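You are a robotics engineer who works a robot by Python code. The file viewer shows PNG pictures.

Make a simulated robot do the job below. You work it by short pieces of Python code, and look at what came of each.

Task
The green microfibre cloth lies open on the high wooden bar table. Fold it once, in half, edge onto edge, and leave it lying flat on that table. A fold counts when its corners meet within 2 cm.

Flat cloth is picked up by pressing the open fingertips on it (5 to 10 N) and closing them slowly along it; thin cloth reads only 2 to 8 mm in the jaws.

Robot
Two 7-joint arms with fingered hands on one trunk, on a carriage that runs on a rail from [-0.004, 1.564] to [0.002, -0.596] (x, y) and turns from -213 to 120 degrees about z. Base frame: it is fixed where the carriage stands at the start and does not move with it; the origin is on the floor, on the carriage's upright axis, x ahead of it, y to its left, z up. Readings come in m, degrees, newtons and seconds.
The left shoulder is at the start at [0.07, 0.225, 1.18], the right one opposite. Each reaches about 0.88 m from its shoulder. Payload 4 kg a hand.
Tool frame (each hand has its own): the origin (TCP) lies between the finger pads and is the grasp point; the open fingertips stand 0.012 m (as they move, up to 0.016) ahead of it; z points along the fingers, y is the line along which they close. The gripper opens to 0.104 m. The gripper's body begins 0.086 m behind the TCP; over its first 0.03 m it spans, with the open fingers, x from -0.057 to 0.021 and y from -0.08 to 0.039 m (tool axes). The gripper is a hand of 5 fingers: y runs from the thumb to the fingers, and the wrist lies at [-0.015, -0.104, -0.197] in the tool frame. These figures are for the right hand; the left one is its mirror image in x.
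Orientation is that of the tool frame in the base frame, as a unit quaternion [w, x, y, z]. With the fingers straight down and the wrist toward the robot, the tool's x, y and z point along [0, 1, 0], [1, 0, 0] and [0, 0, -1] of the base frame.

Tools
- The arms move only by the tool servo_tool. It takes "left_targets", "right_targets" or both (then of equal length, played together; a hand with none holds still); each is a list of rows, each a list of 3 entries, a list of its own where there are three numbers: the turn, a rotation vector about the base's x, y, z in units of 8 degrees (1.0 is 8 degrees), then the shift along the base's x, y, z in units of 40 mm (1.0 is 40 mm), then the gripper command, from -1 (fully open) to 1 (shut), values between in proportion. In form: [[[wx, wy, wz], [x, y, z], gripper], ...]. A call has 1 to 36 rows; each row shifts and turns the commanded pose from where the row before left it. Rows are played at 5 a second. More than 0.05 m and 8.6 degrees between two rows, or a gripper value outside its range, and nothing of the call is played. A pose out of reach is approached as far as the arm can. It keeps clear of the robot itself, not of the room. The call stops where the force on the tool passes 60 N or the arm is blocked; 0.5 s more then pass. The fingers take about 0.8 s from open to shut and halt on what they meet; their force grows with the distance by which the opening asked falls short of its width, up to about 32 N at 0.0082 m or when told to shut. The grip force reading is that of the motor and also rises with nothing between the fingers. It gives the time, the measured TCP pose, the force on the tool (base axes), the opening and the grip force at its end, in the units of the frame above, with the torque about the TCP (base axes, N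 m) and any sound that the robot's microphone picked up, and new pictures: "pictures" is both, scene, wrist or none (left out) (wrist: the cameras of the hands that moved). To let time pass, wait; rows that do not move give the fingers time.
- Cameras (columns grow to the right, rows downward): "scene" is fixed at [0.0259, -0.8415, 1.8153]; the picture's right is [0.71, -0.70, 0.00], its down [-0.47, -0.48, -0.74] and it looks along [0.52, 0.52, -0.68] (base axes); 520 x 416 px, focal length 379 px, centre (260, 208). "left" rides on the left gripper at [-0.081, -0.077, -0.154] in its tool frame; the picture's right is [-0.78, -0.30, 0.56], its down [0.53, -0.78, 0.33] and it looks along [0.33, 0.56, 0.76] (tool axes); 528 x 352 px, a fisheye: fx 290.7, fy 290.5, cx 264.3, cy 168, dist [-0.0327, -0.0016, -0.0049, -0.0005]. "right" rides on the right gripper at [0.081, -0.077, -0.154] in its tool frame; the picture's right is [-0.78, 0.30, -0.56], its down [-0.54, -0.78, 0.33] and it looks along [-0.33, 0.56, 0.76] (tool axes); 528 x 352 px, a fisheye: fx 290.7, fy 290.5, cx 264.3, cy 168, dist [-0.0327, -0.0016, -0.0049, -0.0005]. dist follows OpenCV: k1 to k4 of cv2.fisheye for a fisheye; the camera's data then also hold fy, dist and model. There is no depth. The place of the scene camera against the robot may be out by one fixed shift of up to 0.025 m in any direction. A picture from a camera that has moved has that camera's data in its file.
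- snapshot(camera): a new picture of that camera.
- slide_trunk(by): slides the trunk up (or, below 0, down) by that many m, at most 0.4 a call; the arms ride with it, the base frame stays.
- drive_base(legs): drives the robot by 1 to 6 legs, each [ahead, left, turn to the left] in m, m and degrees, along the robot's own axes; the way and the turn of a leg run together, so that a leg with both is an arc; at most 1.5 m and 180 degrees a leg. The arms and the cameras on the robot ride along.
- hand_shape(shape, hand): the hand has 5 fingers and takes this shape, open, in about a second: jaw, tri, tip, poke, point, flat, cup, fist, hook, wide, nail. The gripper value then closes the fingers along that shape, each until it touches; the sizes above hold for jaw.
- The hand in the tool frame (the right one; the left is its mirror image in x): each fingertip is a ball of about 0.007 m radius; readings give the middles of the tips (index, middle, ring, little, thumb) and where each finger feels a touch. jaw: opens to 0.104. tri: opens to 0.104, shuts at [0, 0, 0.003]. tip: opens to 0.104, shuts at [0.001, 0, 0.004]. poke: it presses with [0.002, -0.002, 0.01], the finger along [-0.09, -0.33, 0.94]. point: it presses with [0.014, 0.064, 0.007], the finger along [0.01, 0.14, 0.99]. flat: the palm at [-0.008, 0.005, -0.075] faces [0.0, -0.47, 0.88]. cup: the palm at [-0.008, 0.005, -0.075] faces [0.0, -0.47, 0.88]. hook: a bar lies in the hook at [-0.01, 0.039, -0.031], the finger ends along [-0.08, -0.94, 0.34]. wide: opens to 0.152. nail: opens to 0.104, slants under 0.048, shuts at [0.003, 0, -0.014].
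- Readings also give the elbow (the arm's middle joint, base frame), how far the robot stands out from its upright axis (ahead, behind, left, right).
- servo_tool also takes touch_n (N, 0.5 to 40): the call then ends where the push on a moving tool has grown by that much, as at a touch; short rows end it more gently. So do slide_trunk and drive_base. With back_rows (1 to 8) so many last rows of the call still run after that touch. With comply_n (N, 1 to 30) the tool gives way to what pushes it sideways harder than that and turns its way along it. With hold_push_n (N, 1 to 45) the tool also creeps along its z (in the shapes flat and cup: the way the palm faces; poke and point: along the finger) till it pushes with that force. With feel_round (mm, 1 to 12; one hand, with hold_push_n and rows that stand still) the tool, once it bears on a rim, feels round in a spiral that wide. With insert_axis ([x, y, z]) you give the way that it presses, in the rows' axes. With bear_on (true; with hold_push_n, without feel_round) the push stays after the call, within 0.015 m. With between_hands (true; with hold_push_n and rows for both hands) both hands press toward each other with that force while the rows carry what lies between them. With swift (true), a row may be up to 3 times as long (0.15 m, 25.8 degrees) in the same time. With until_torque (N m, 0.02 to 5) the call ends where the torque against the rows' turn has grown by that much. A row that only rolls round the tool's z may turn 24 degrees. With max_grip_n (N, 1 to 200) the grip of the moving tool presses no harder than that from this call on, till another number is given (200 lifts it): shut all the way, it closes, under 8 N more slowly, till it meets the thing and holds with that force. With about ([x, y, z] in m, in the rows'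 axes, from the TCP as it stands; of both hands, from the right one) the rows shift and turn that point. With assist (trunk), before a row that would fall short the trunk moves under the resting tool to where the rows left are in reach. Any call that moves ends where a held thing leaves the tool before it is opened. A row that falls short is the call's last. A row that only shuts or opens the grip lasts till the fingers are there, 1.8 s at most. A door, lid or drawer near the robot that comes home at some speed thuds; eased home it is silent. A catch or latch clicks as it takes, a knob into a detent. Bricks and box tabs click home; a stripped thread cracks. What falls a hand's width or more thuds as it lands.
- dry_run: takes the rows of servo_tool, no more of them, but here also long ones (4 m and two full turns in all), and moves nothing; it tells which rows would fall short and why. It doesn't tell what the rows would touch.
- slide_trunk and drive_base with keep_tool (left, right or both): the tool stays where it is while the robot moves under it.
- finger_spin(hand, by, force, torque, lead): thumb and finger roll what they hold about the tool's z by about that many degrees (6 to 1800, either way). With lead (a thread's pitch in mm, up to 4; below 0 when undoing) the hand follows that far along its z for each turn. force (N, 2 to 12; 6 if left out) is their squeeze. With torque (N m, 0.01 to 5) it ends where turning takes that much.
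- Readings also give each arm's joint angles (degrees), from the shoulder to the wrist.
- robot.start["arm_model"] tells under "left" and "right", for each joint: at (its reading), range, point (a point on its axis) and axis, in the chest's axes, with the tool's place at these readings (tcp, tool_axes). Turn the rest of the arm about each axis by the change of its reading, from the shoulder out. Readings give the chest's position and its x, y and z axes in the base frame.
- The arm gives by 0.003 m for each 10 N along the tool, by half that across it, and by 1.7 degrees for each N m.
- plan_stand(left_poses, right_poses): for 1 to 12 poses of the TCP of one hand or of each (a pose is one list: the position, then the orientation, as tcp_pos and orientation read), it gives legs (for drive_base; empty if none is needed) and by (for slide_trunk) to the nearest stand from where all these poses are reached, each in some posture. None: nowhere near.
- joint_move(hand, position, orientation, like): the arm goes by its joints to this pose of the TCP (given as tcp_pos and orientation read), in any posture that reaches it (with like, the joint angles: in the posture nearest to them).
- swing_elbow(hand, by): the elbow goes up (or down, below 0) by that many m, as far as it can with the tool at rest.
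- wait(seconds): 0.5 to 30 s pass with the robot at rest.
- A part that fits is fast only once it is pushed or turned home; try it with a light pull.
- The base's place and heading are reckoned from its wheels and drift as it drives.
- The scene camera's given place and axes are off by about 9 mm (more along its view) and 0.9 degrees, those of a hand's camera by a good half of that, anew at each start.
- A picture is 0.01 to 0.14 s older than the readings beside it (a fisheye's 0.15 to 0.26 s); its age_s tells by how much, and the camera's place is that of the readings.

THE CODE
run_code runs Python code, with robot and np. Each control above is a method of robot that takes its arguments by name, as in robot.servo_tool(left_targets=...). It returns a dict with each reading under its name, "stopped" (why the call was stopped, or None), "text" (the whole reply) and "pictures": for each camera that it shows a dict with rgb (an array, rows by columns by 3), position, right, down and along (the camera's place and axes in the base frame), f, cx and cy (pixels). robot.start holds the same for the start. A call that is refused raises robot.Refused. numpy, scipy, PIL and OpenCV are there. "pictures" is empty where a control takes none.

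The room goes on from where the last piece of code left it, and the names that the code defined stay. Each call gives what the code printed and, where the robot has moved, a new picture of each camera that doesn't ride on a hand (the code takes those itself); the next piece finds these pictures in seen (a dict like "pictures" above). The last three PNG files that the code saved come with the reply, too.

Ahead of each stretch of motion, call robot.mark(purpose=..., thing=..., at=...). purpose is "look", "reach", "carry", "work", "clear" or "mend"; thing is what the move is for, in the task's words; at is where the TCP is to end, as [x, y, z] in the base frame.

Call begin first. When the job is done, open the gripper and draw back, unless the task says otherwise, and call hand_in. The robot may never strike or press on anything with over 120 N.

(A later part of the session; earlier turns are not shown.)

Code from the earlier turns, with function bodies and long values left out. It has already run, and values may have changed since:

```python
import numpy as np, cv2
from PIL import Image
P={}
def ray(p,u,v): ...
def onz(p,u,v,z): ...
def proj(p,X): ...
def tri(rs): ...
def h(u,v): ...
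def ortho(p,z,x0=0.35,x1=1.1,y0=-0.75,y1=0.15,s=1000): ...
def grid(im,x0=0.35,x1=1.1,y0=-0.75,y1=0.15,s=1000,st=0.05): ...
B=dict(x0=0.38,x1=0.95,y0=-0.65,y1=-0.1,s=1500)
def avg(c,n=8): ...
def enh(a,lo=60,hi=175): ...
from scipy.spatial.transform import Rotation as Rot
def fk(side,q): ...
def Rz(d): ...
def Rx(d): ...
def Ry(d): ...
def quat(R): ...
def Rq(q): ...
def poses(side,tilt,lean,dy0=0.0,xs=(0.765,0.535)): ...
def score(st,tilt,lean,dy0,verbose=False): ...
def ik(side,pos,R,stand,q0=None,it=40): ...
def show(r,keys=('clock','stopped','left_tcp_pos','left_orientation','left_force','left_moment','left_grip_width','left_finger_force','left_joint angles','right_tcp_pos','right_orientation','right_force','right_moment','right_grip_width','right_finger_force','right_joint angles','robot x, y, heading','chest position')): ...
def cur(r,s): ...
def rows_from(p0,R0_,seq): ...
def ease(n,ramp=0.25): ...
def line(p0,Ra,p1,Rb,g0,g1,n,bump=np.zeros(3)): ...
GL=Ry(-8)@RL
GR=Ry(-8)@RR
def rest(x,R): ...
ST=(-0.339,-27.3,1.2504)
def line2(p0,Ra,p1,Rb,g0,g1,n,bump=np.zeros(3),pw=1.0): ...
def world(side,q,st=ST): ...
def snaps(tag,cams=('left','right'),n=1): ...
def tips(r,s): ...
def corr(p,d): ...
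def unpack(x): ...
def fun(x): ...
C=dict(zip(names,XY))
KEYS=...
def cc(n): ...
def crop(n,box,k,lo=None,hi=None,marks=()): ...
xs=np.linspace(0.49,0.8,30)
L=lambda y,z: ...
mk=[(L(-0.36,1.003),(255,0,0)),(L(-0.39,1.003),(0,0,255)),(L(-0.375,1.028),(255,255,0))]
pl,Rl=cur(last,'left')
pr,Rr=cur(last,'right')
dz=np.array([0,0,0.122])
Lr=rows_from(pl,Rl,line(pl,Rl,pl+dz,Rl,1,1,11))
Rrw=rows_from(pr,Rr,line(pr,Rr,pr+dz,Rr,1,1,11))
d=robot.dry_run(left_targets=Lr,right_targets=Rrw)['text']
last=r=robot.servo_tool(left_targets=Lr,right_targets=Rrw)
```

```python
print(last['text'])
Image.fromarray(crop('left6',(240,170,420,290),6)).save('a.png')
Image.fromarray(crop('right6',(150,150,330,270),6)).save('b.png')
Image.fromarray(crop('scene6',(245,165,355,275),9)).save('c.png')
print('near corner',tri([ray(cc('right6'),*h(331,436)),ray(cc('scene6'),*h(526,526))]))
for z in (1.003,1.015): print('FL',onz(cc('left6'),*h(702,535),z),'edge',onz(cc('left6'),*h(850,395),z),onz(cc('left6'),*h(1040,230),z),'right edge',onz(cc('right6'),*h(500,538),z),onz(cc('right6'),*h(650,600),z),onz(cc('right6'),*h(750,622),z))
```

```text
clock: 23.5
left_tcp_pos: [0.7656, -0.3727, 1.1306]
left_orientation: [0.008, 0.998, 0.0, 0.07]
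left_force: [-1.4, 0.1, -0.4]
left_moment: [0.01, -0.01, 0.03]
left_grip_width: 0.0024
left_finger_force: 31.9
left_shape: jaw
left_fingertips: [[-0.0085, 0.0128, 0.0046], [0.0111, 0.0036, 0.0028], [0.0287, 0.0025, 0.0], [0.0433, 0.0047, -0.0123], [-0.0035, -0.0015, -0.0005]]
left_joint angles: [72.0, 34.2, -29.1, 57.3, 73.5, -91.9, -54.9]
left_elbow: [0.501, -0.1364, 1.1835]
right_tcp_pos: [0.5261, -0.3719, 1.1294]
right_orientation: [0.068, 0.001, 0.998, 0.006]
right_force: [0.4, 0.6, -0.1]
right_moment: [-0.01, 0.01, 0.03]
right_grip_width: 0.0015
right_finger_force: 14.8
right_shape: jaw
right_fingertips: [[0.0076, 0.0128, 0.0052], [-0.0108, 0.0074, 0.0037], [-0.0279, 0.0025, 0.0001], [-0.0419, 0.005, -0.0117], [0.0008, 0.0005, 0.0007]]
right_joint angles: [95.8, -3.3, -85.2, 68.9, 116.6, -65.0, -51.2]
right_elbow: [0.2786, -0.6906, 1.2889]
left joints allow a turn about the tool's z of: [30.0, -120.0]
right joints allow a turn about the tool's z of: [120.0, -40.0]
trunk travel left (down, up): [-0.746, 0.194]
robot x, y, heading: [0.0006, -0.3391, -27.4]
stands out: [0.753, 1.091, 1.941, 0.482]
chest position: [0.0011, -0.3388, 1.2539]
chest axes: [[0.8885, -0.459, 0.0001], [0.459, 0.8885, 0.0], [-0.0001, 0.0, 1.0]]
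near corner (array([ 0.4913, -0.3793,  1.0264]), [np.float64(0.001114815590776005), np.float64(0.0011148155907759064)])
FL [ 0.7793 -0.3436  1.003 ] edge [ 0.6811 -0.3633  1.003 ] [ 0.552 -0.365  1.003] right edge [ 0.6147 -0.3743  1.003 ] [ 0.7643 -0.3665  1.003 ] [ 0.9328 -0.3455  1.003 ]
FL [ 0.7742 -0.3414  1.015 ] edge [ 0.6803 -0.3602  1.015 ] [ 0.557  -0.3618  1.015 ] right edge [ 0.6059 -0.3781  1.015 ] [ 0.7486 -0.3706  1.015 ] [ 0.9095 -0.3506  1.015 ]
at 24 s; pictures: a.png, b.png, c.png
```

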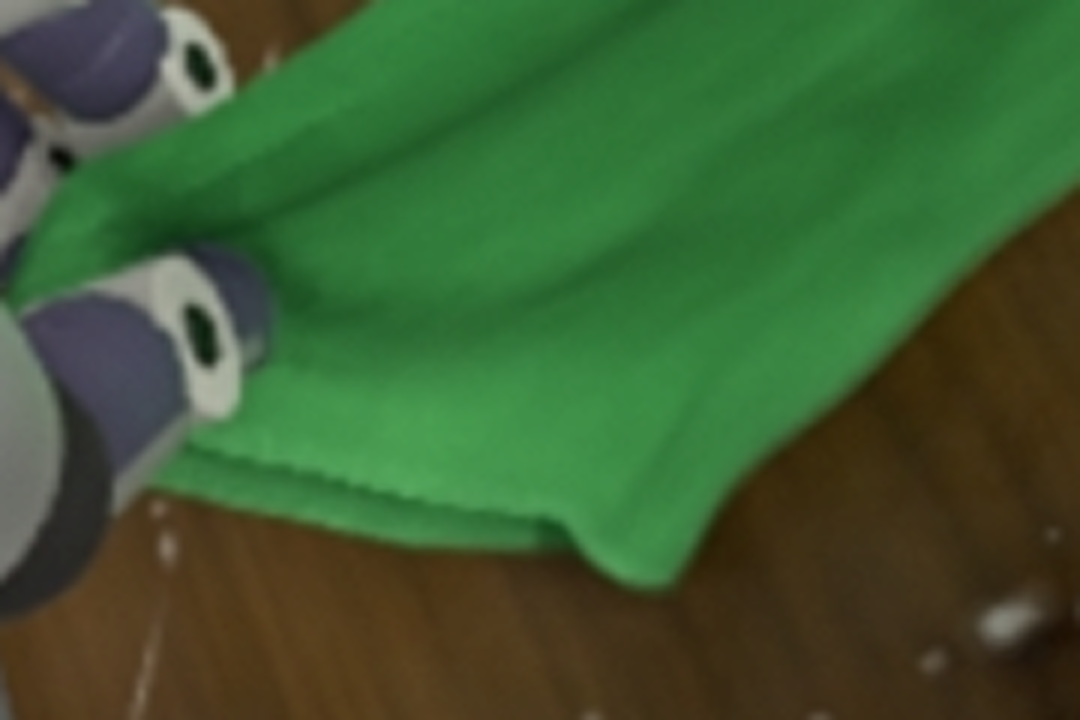

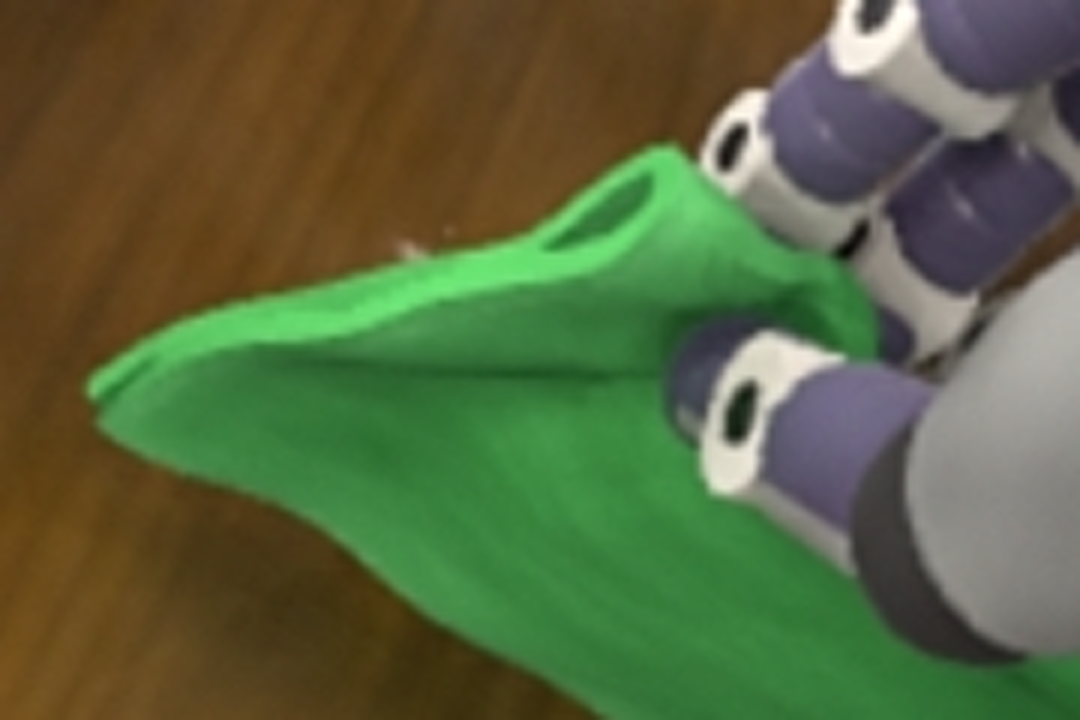

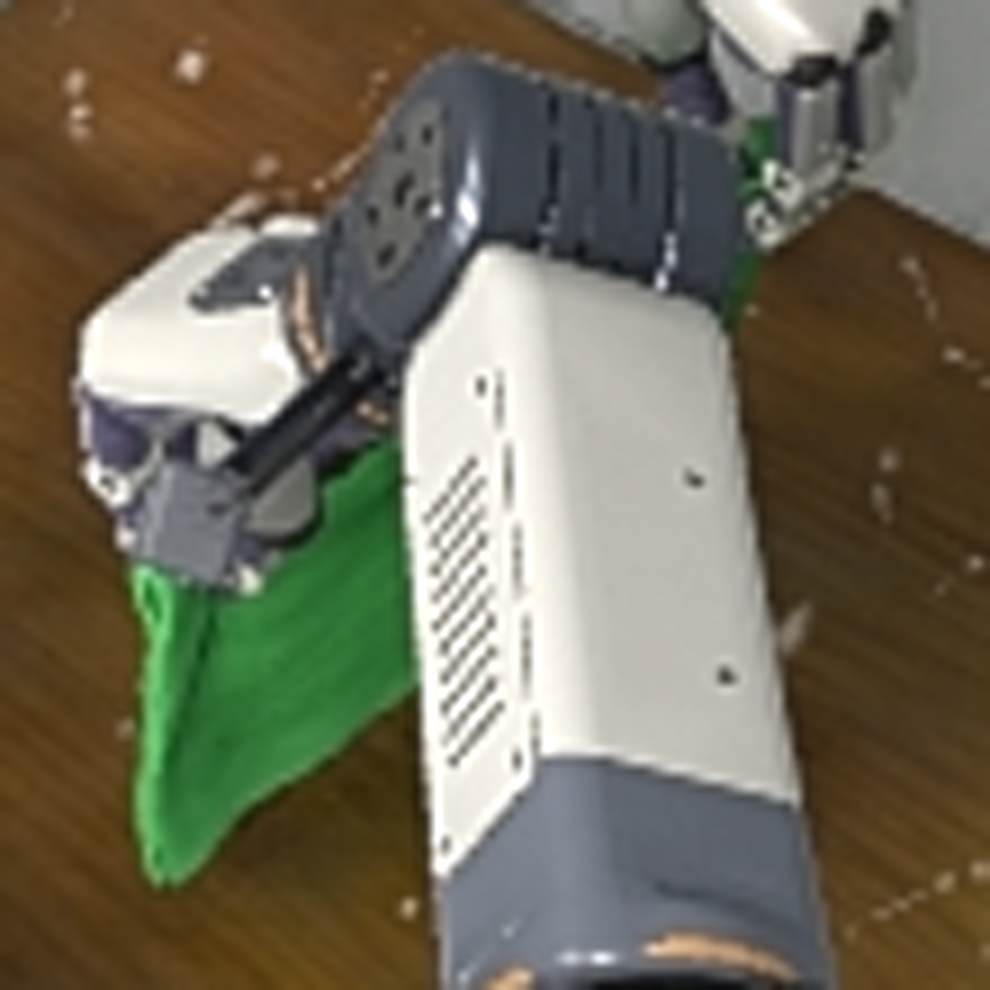

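```python
from scipy.interpolate import PchipInterpolator as PC
pl,Rl=cur(last,'left'); pr,Rr=cur(last,'right')
def lay(ys,ye,leanL,leanR,n=30):
    # swing back in the air, then sweep toward +y while sinking
    T=ye-ys
    tk=[0,0.22,0.40,0.85,1.0]
    yk=[-0.372,ys,ys+0.30*T,ys+0.92*T,ye]; zk=[1.130,1.139,1.112,1.030,1.021]
    t=np.arange(1,n+1)/n
    from scipy.interpolate import CubicHermiteSpline as H
    dy=PC(tk,yk).derivative()(tk); dzz=PC(tk,zk).derivative()(tk); dy[[0,-1]]=0; dzz[[0,-1]]=0
    y=H(tk,yk,dy)(t); z=H(tk,zk,dzz)(t); a=np.clip((t-0.35)/0.65,0,1); a=a*a*(3-2*a)
    sl=[(np.array([pl[0],yy+(pl[1]+0.372),zz+(pl[2]-1.130)]),Rx(-leanL*aa)@Rl,1) for yy,zz,aa in zip(y,z,a)]
    sr=[(np.array([pr[0],yy+(pr[1]+0.372),zz+(pr[2]-1.130)]),Rx(-leanR*aa)@Rr,1) for yy,zz,aa in zip(y,z,a)]
    return sl,sr
for ys,ye,lL,lR in [(-0.42,-0.26,15,0),(-0.44,-0.28,15,0),(-0.46,-0.30,15,0),(-0.46,-0.30,15,8),(-0.48,-0.32,15,10)]:
    sl,sr=lay(ys,ye,lL,lR)
    print(ys,ye,lL,lR,[l for l in robot.dry_run(left_targets=rows_from(pl,Rl,sl),right_targets=rows_from(pr,Rr,sr))['text'].split('\n') if 'fingertips' not in l])
    print(ik('right',sr[-1][0],sr[-1][1],ST,np.array(last['right_joint angles']))[:2], ik('left',sl[6][0],sl[6][1],ST,np.array(last['left_joint angles']))[:2])
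```

```text
-0.42 -0.26 15 0 ['every row is in reach']
(array([ 83.4155, -18.5221, -87.5743,  59.743 , 103.2275, -57.8389, -47.6774]), np.float64(1.7324460237863308e-12)) (array([ 79.0484,  31.8803, -41.7432,  52.2643,  79.7799, -86.124 , -52.4231]), np.float64(7.249732973174093e-13))
-0.44 -0.28 15 0 ['every row is in reach']
(array([ 83.3873, -15.4825, -87.3921,  62.2605, 103.5134, -58.1712, -48.2149]), np.float64(1.034058172988248e-12)) (array([ 79.8466,  29.077 , -41.6689,  49.985 ,  78.19  , -85.5019, -52.2   ]), np.float64(4.518280359883027e-13))
-0.46 -0.3 15 0 ['every row is in reach']
(array([ 83.3008, -12.5624, -87.1229,  64.4551, 103.8262, -58.6189, -48.9645]), np.float64(3.284083995358298e-13)) (array([ 80.7584,  26.1656, -41.5503,  47.2811,  76.6026, -84.8042, -52.2144]), np.float64(1.0547118733938987e-12))
-0.46 -0.3 15 8 ['every row is in reach']
(array([ 86.2859, -16.6557, -88.9537,  61.4793, 100.7412, -63.1845, -45.7281]), np.float64(1.0459102296143538e-12)) (array([ 80.7584,  26.1656, -41.5503,  47.2811,  76.6026, -84.8042, -52.2144]), np.float64(1.0547118733938987e-12))
-0.48 -0.32 15 10 ['every row is in reach']
(array([ 86.9851, -14.7487, -89.3624,  63.0156, 100.3773, -64.5498, -45.7417]), np.float64(7.570711667007543e-13)) (array([ 81.8198,  23.1291, -41.3866,  44.0714,  75.0366, -83.9996, -52.5032]), np.float64(1.387848167985848e-12))
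at 24 s; pictures: scene
```

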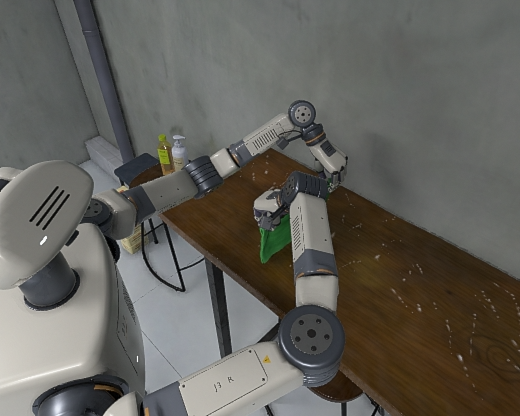

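```python
from scipy.interpolate import CubicSpline
def curve(pts,n,ramp=0.25):
    pts=np.array(pts); d=np.r_[0,np.cumsum(np.linalg.norm(np.diff(pts,axis=0),axis=1))]
    return PC(d/d[-1],pts)(ease(n,ramp))
a=curve([[-0.372,1.130],[-0.42,1.139],[-0.475,1.141]],8,0.4)
b=curve([[-0.475,1.141],[-0.445,1.132],[-0.41,1.117],[-0.375,1.091]],11,0.3)
yz=np.vstack([a,b]); lean=np.r_[np.zeros(8),ease(11)*0.4]
offL=np.array([pl[0],pl[1]+0.372,pl[2]-1.130]); offR=np.array([pr[0],pr[1]+0.372,pr[2]-1.130]); RlH,RrH=Rl,Rr
def both(yz,lean,g=None):
    g=np.ones(len(yz)) if g is None else g
    return ([(offL+[0,*p],Rx(-15*k)@RlH,gg) for p,k,gg in zip(yz,lean,g)],[(offR+[0,*p],Rx(-4*k)@RrH,gg) for p,k,gg in zip(yz,lean,g)])
sl,sr=both(yz,lean); Lr=rows_from(pl,Rl,sl); Rrw=rows_from(pr,Rr,sr)
d=robot.dry_run(left_targets=Lr,right_targets=Rrw)['text']; print(d.split('\n')[0]); assert d.startswith('every')
robot.mark(purpose='work',thing='green microfibre cloth',at=[0.766,-0.285,1.021])
last=r=robot.servo_tool(left_targets=Lr,right_targets=Rrw); show(r,KEYS+('left_joint angles','right_joint angles'))
snaps('7',('left','right','scene'),n=3)
```

```text
every row is in reach
clock 28.3
stopped None
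left_tcp_pos [0.7647, -0.3758, 1.0912]
right_tcp_pos [0.5253, -0.3745, 1.0913]
left_force [-1.7, -0.7, -0.8]
right_force [1.5, 0.4, 0.5]
left_moment [-0.03, -0.03, -0.01]
right_moment [0.01, 0.0, 0.01]
left_grip_width 0.0019
right_grip_width 0.0015
left_finger_force 31.7
right_finger_force 14.5
left_joint angles [64.7, 35.7, -25.5, 60.1, 77.4, -86.3, -57.1]
right_joint angles [93.9, -3.0, -88.0, 70.3, 115.0, -62.8, -51.4]
at 28 s; pictures: scene, left7.png, right7.png, scene7.png
```

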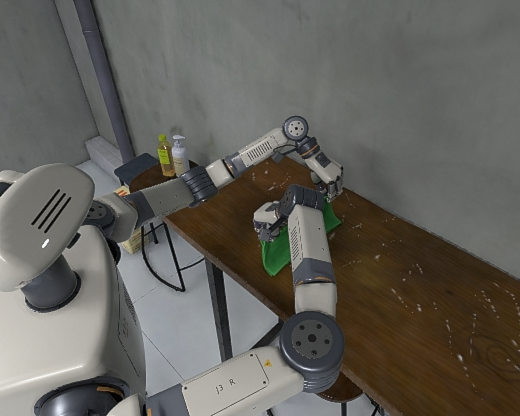

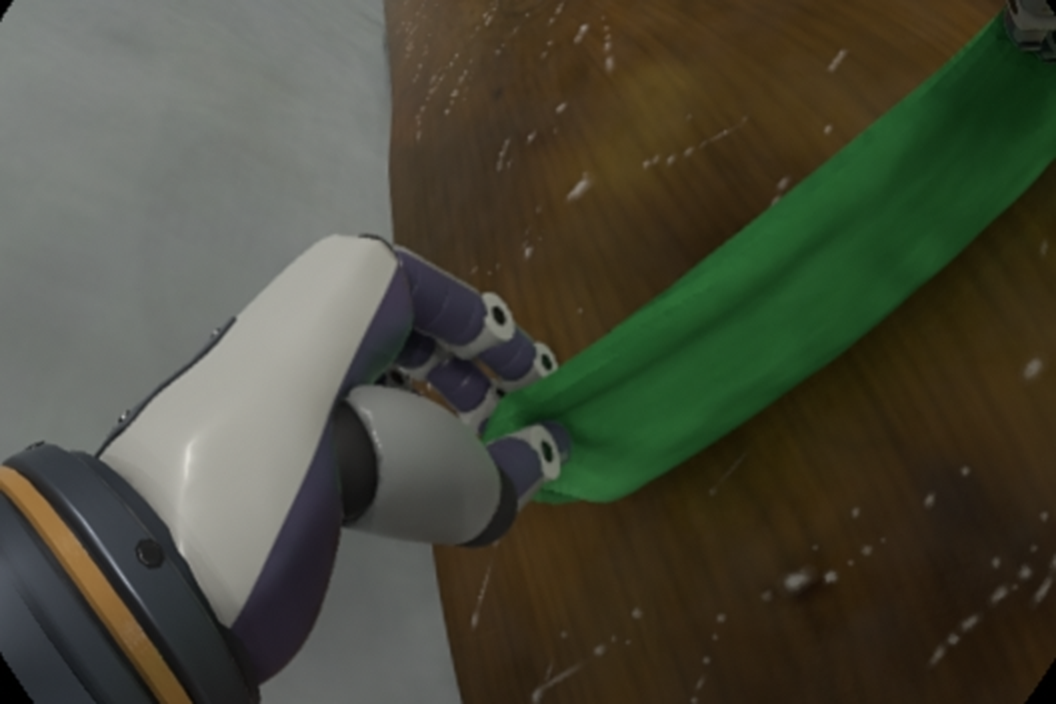

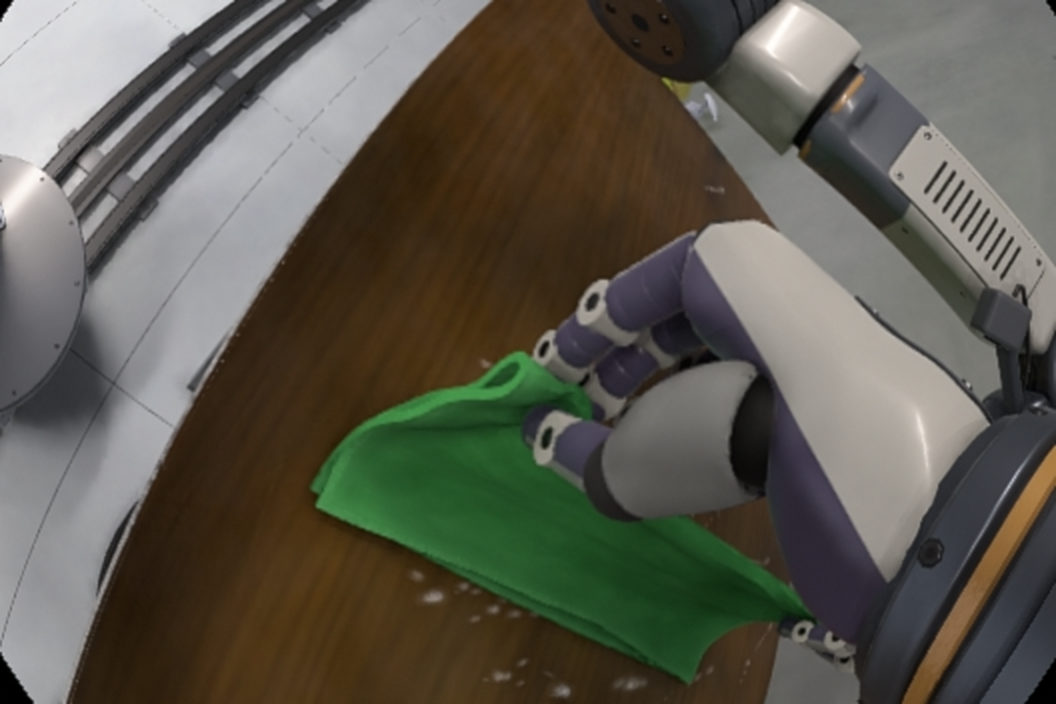

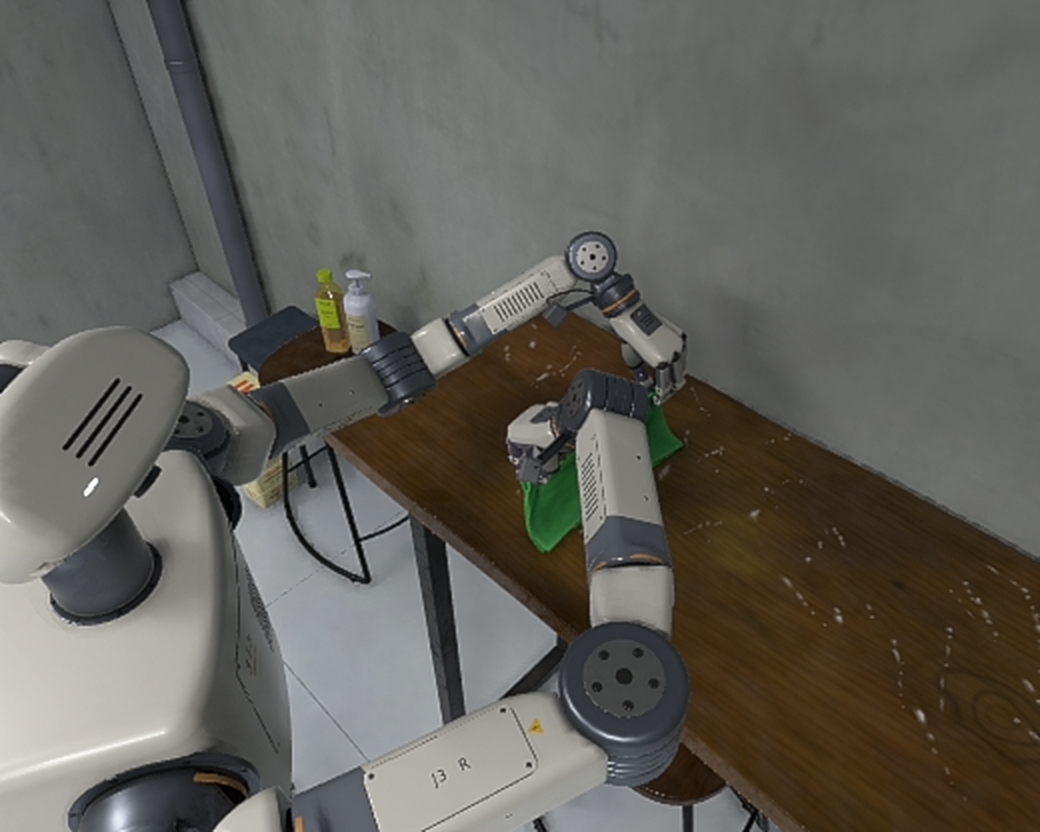

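```python
snaps('7',('right','scene'),n=8)
Image.fromarray(crop('right7',(255,270,385,352),9)).save('a.png')
Image.fromarray(crop('right7',(145,190,255,300),8)).save('b.png')
Image.fromarray(crop('scene7',(310,190,360,240),16)).save('c.png')
for u,v in [(316,507),(311,487),(692,683),(540,613),(540,602)]: print(onz(cc('right7'),*h(u,v),1.004))
print(onz(cc('scene7'),*h(683,446),1.004),onz(cc('scene7'),*h(545,552),1.004))
```

```text
[ 0.4911 -0.4191  1.004 ]
[ 0.4855 -0.4128  1.004 ]
[ 0.7834 -0.4284  1.004 ]
[ 0.6225 -0.4176  1.004 ]
[ 0.6201 -0.4121  1.004 ]
[ 0.7836 -0.427   1.004 ] [ 0.4898 -0.415   1.004 ]
at 28 s; pictures: a.png, b.png, c.png
```

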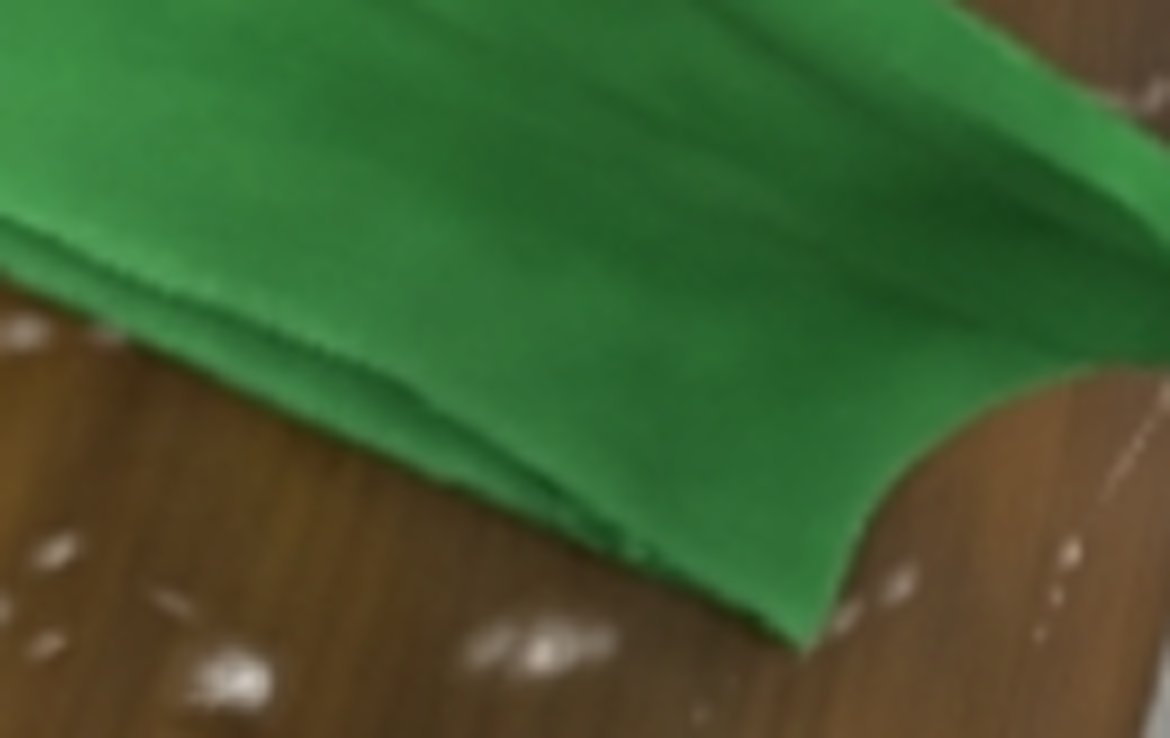

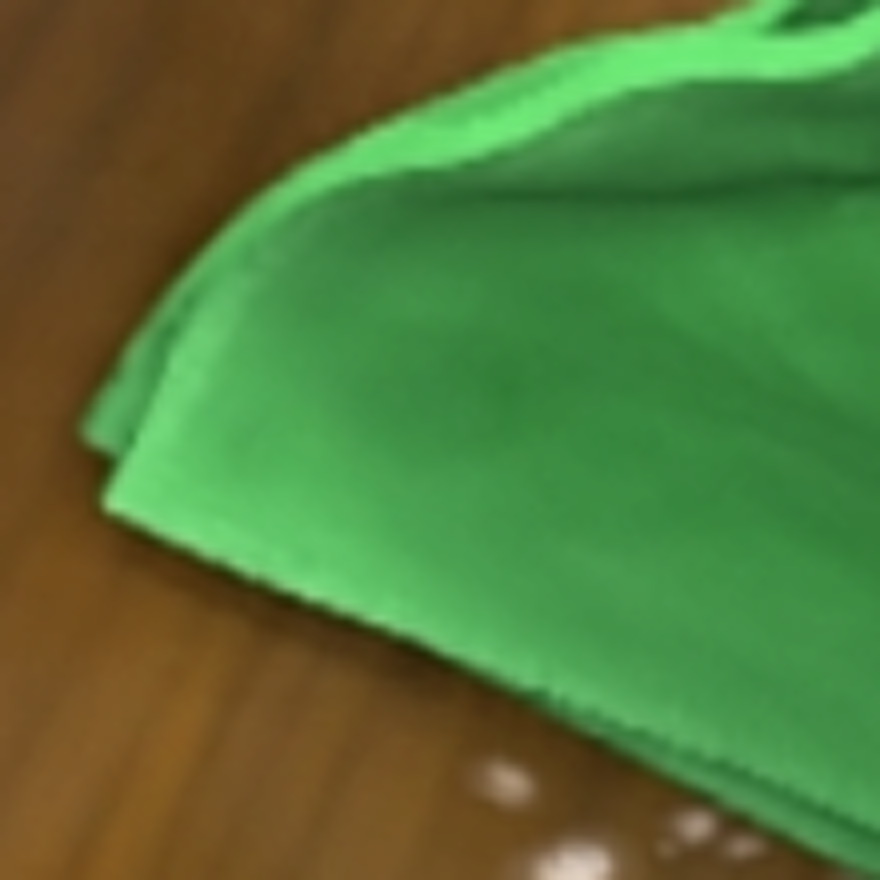

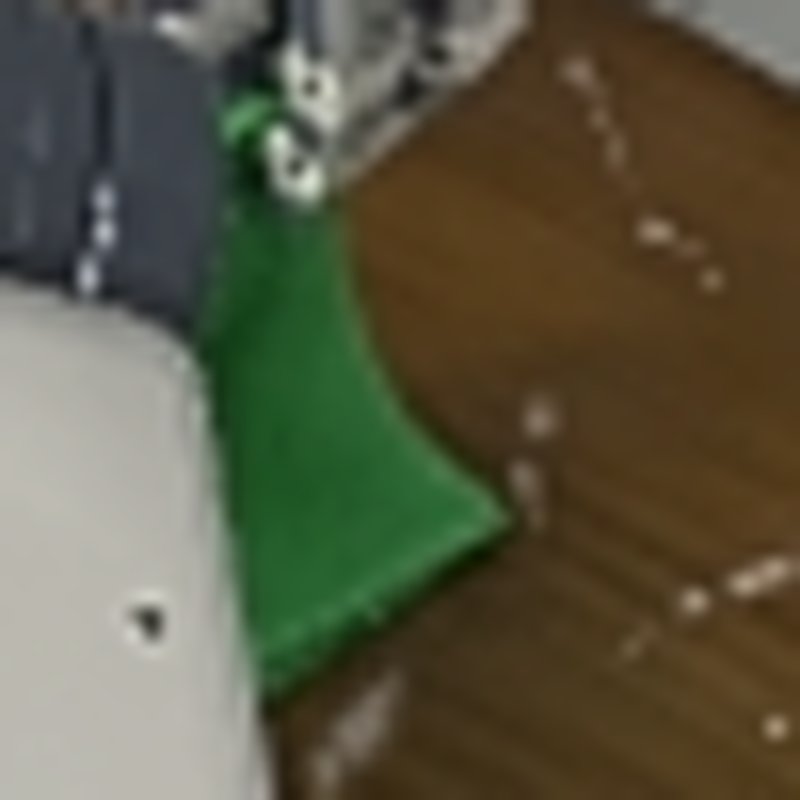

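```python
pl,Rl=cur(last,'left'); pr,Rr=cur(last,'right')
yz=curve([[-0.375,1.091],[-0.335,1.056],[-0.305,1.031],[-0.287,1.022]],12,0.3); lean=0.4+0.6*ease(12)
sl,sr=both(yz,lean); Lr=rows_from(pl,Rl,sl); Rrw=rows_from(pr,Rr,sr)
d=robot.dry_run(left_targets=Lr,right_targets=Rrw)['text']; print(d); assert d.startswith('every')
robot.mark(purpose='work',thing='green microfibre cloth',at=[0.766,-0.287,1.022])
last=r=robot.servo_tool(left_targets=Lr,right_targets=Rrw); show(r,KEYS+('left_joint angles','right_joint angles'))
snaps('8',('left','right','scene'),n=3)
```

```text
every row is in reach
left fingertips at the last pose, as now bent (base frame): [[0.759, -0.301, 1.019], [0.778, -0.291, 1.022], [0.795, -0.288, 1.026], [0.808, -0.286, 1.04], [0.764, -0.286, 1.021]]
right fingertips at the last pose, as now bent (base frame): [[0.519, -0.274, 1.014], [0.538, -0.28, 1.018], [0.554, -0.284, 1.024], [0.566, -0.281, 1.038], [0.525, -0.286, 1.021]]
clock 31.2
stopped None
left_tcp_pos [0.7658, -0.2864, 1.0228]
right_tcp_pos [0.5266, -0.2878, 1.0195]
left_force [-1.5, -0.1, -0.2]
right_force [1.1, 0.4, 0.0]
left_moment [-0.02, 0.02, 0.02]
right_moment [0.03, 0.01, 0.03]
left_grip_width 0.002
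right_grip_width 0.0015
left_finger_force 31.7
right_finger_force 14.0
left_joint angles [48.9, 43.3, -14.4, 59.7, 88.3, -82.2, -71.4]
right_joint angles [87.9, -16.2, -93.3, 62.2, 107.6, -56.7, -47.4]
at 31 s; pictures: scene, left8.png, right8.png, scene8.png
```

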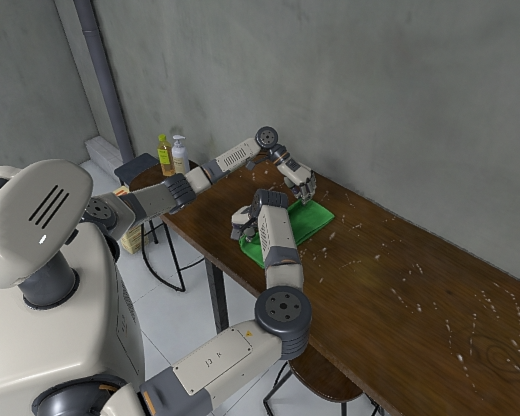

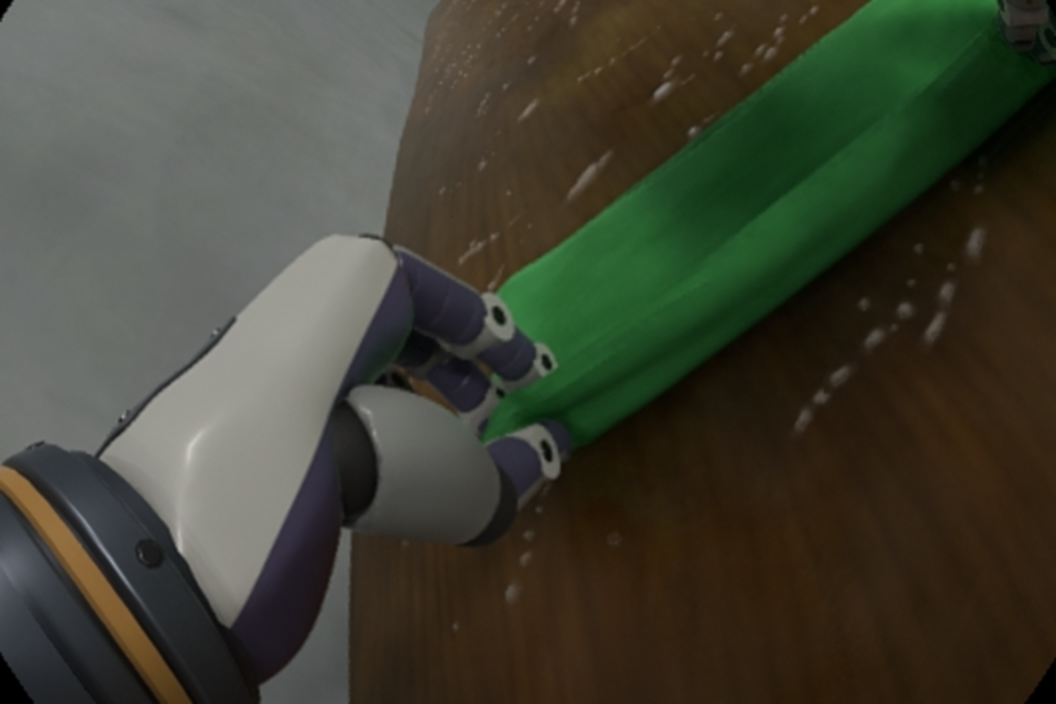

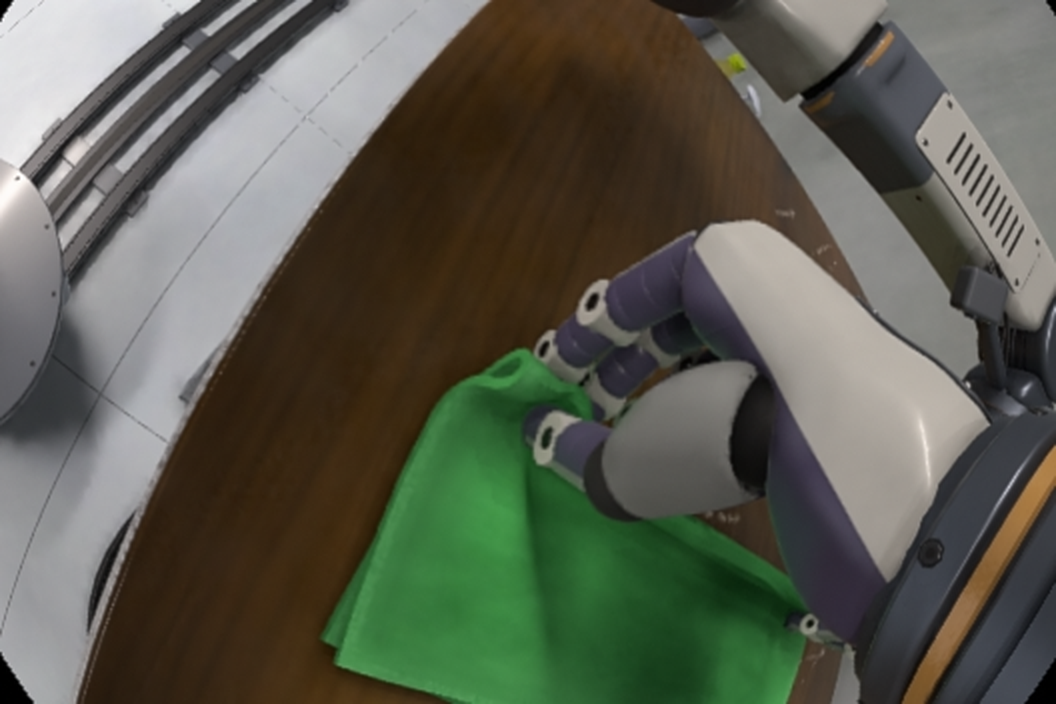

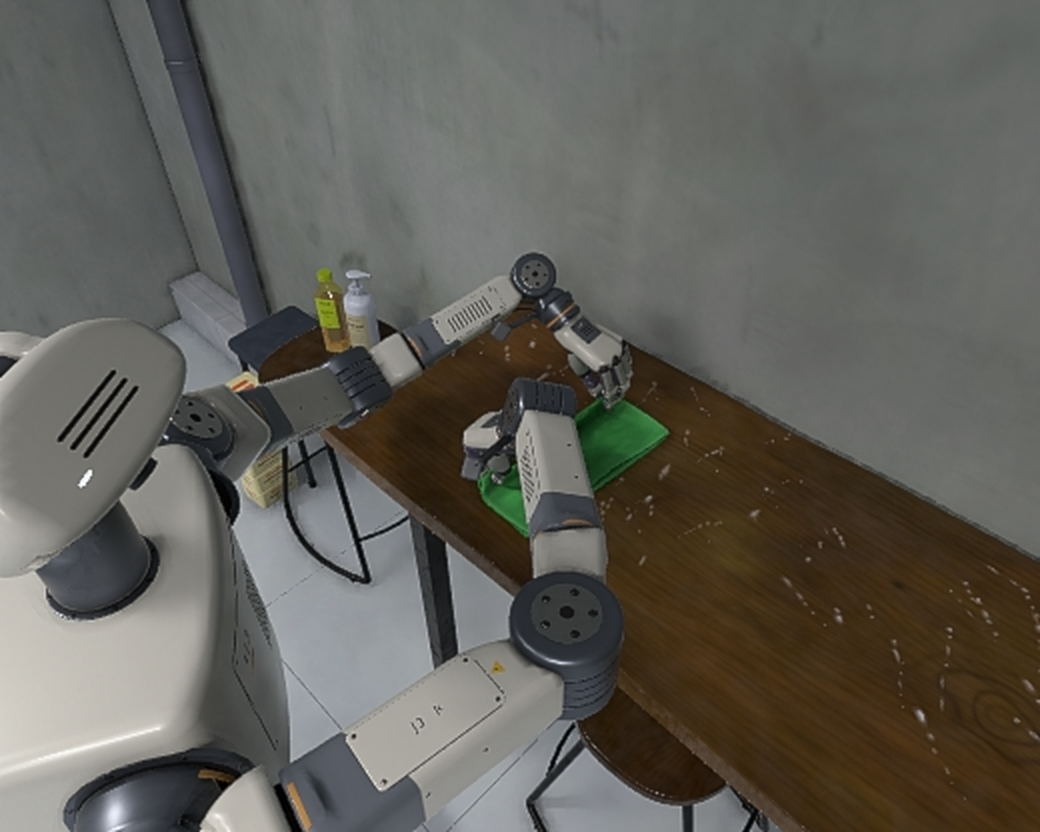

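```python
pl,Rl=cur(last,'left'); pr,Rr=cur(last,'right')
gs=[0.8,0.6,0.4,0.2,0.0,-0.2,-0.3]; fy=np.array([0,0.001,0.004,0.008,0.012,0.016,0.018]); fz=np.array([0,0.05,0.25,0.5,0.75,0.95,1])
sl=[(pl+[0,y,0.013*z],Rl,g) for y,z,g in zip(fy,fz,gs)]; sr=[(pr+[0,y,0.009*z],Rr,g) for y,z,g in zip(fy,fz,gs)]
Lr=rows_from(pl,Rl,sl); Rrw=rows_from(pr,Rr,sr)
d=robot.dry_run(left_targets=Lr,right_targets=Rrw)['text']; print(d.split('\n')[0]); assert d.startswith('every')
robot.mark(purpose='clear',thing='green microfibre cloth',at=[0.766,-0.268,1.036])
last=r=robot.servo_tool(left_targets=Lr,right_targets=Rrw); show(r,KEYS+('left_joint angles','right_joint angles'))
snaps('9',('left','right','scene'),n=3)
```

```text
every row is in reach
clock 33.7
stopped None
left_tcp_pos [0.7671, -0.269, 1.0347]
right_tcp_pos [0.5256, -0.2696, 1.0282]
left_force [0.7, 0.4, 0.4]
right_force [1.0, 0.1, -0.9]
left_moment [-0.02, 0.03, 0.05]
right_moment [0.03, 0.01, -0.01]
left_grip_width 0.0652
right_grip_width 0.0666
left_finger_force 0.1
right_finger_force 0.0
left_joint angles [49.3, 44.9, -13.6, 59.6, 89.2, -84.0, -71.7]
right_joint angles [88.4, -19.0, -92.7, 60.1, 107.3, -57.2, -46.4]
at 34 s; pictures: scene, left9.png, right9.png, scene9.png
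```

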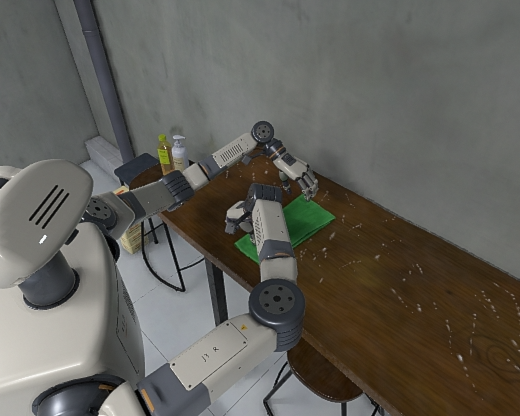

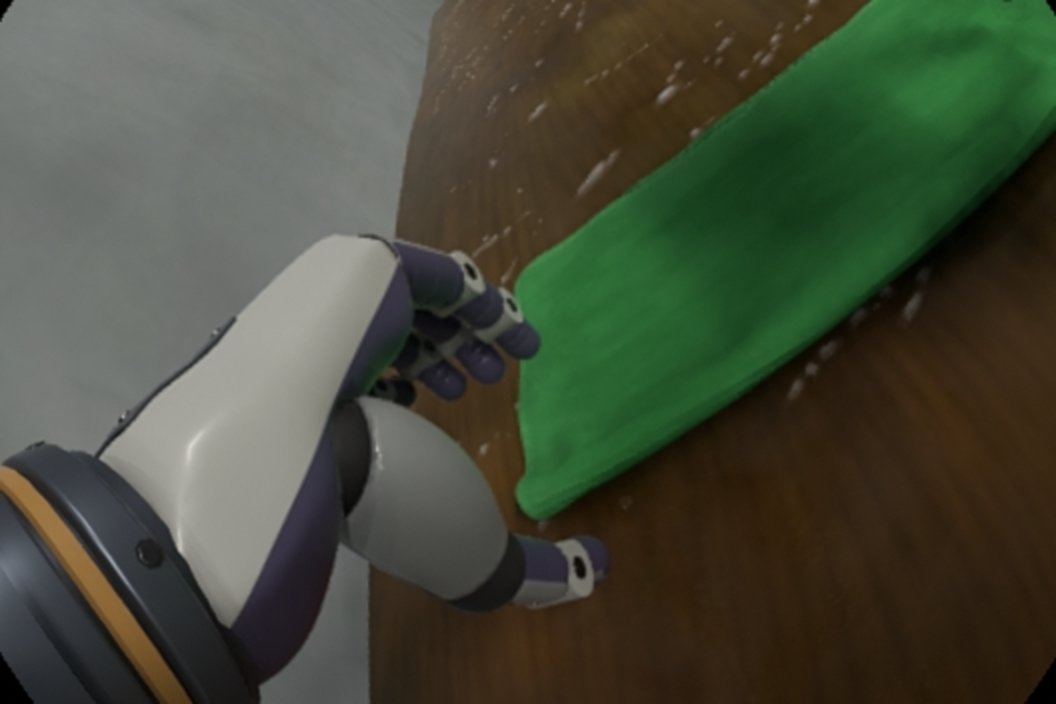

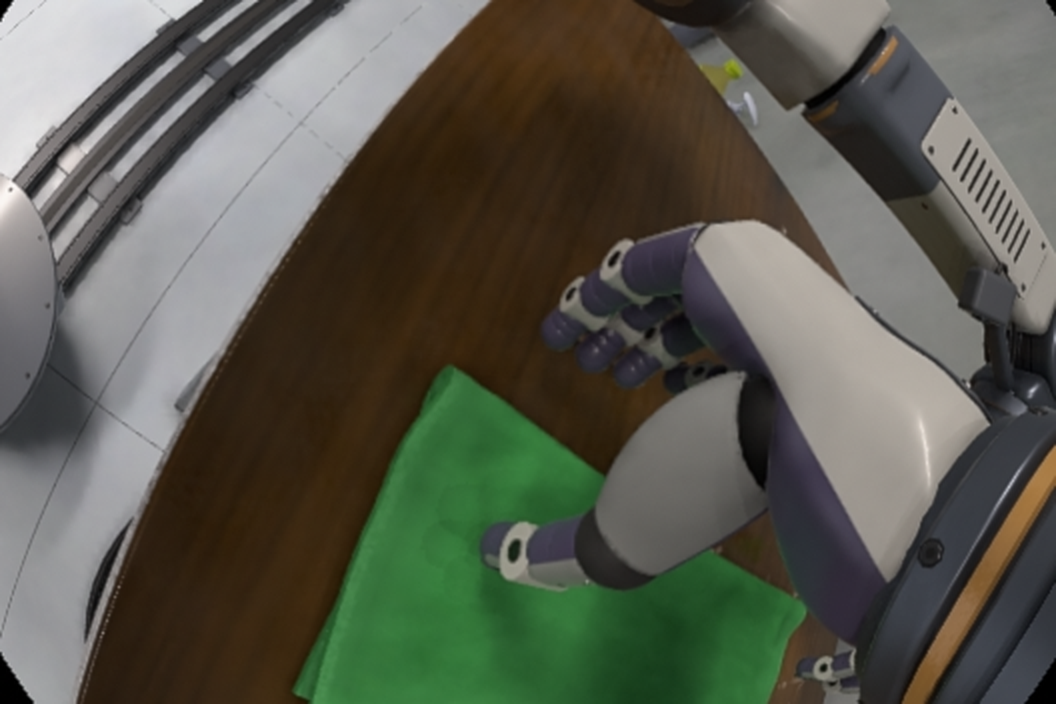

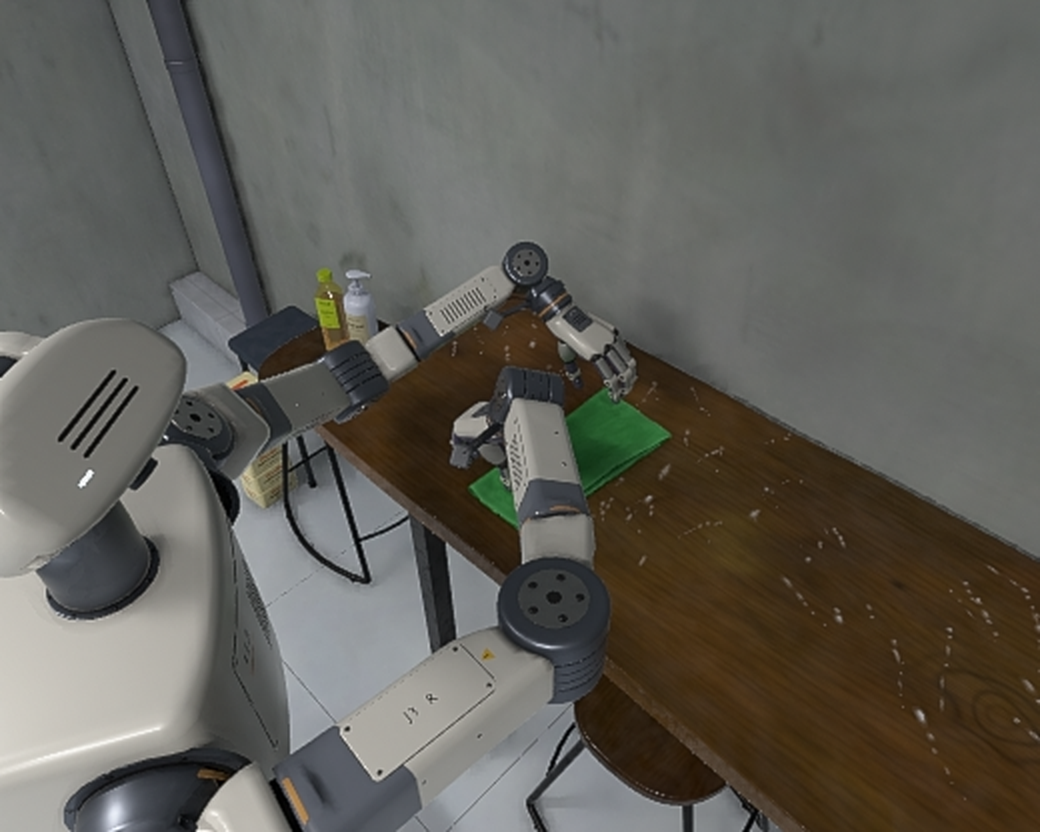

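```python
pl,Rl=cur(last,'left'); pr,Rr=cur(last,'right')
def camat(n,p0,Ra,p1,Rb):
    c=dict(cc(n)); M=Rb@Ra.T
    c['position']=np.array(p1)+M@(c['position']-p0)
    for k in('right','down','along'): c[k]=M@c[k]
    return c
pts=np.array([[0.49,-0.39,1.004],[0.785,-0.39,1.004],[0.79,-0.25,1.01],[0.49,-0.26,1.01]])
im=cv2.resize(P['right']['rgb'],None,fx=2,fy=2)
cands=[([0.46,-0.42,1.14],GR),([0.50,-0.58,1.13],GR),([0.46,-0.58,1.12],Rz(-35)@GR),([0.44,-0.58,1.10],Rz(-50)@Ry(-10)@GR)]
for (p1,Rb),col in zip(cands,[(255,0,0),(0,0,255),(255,255,0),(255,0,255)]):
    uv=proj(camat('right9',pr,Rr,p1,Rb),pts)*2; print(uv.round(0).tolist()); cv2.polylines(im,[uv.astype(np.int32)],True,col,2)
    mid=(pr+[0,-0.02,0.06],Rr,-0.6)
    print(robot.dry_run(right_targets=rows_from(pr,Rr,[mid]+line(mid[0],Rr,p1,Rb,-0.6,-1,8)))['text'].split('\n')[0])
Image.fromarray(im).save('a.png')
```

```text
[[434.0, 442.0], [703.0, 598.0], [736.0, 460.0], [512.0, 270.0]]
every row is in reach
[[488.0, 200.0], [720.0, 419.0], [741.0, 307.0], [547.0, 100.0]]
every row is in reach
[[402.0, 134.0], [675.0, 213.0], [648.0, 93.0], [399.0, -12.0]]
every row is in reach
[[372.0, 59.0], [625.0, 111.0], [591.0, -13.0], [349.0, -108.0]]
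every row is in reach
at 34 s; pictures: scene, a.png
```

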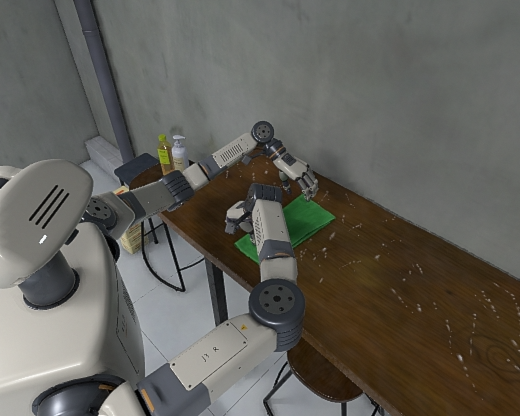

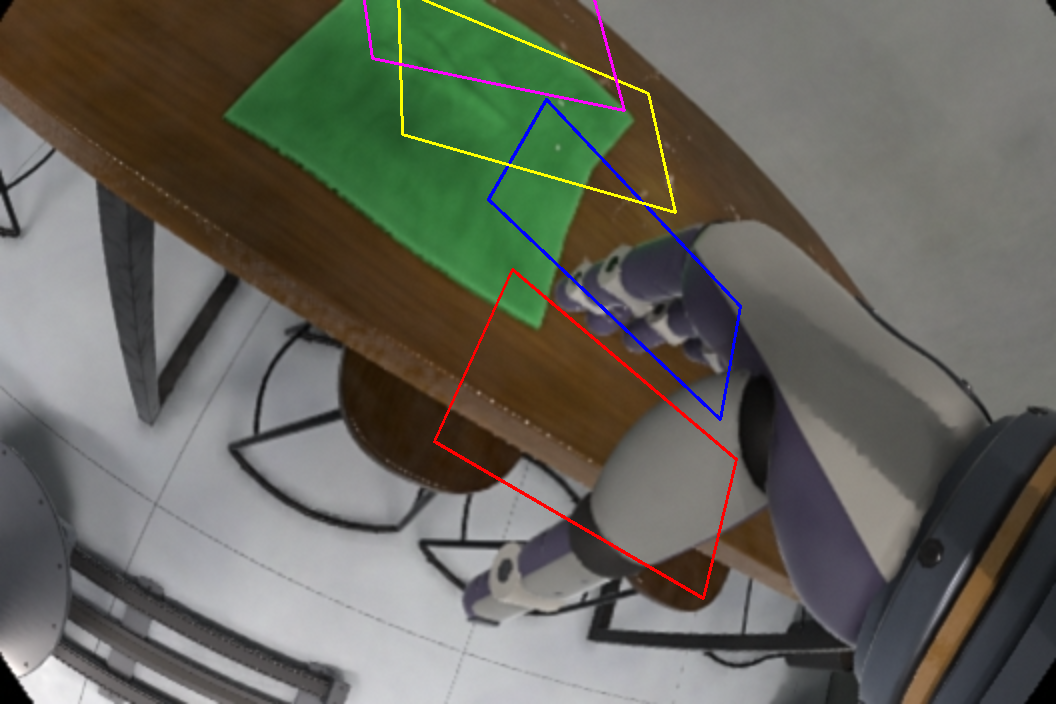

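```python
n=13; s_=ease(n)
def away(p0,Ra,p1,Rb):
    p1=np.array(p1); c=p0+[0,0,p1[2]-p0[2]]; rv=Rot.from_matrix(Rb@Ra.T).as_rotvec()
    return [((1-s)**2*p0+2*s*(1-s)*c+s*s*p1,Rot.from_rotvec(rv*s**1.5).as_matrix()@Ra,max(-1,-0.3-0.07*(i+1))) for i,s in enumerate(s_)]
sl=away(pl,Rl,[0.64,-0.12,1.15],Rz(25)@GL); sr=away(pr,Rr,[0.47,-0.57,1.13],Rz(-33)@GR)
Lr=rows_from(pl,Rl,sl); Rrw=rows_from(pr,Rr,sr); print(max(np.linalg.norm(r[1])*40 for r in Rrw),max(np.linalg.norm(r[0])*8 for r in Rrw))
if max(np.linalg.norm(r[1])*40 for r in Rrw)>49:
    n=17; s_=ease(n)
    sl=away(pl,Rl,[0.64,-0.12,1.15],Rz(25)@GL); sr=away(pr,Rr,[0.47,-0.57,1.13],Rz(-33)@GR)
    Lr=rows_from(pl,Rl,sl); Rrw=rows_from(pr,Rr,sr)
d=robot.dry_run(left_targets=Lr,right_targets=Rrw)['text']; print(d.split('\n')[0]); assert d.startswith('every')
robot.mark(purpose='clear',thing='green microfibre cloth',at=[0.47,-0.57,1.13])
last=r=robot.servo_tool(left_targets=Lr,right_targets=Rrw); show(r,KEYS)
snaps('10',('left','right','scene'),n=8)
```

```text
46.693928210034656 4.216892267391916
every row is in reach
clock 36.8
stopped None
left_tcp_pos [0.6401, -0.1173, 1.1489]
right_tcp_pos [0.4687, -0.5695, 1.1323]
left_force [0.8, -0.6, 0.3]
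right_force [0.0, -0.4, 0.2]
left_moment [0.01, -0.01, -0.01]
right_moment [0.0, -0.01, 0.01]
left_grip_width 0.1005
right_grip_width 0.1028
left_finger_force 0.1
right_finger_force 0.0
at 37 s; pictures: scene, left10.png, right10.png, scene10.png
```

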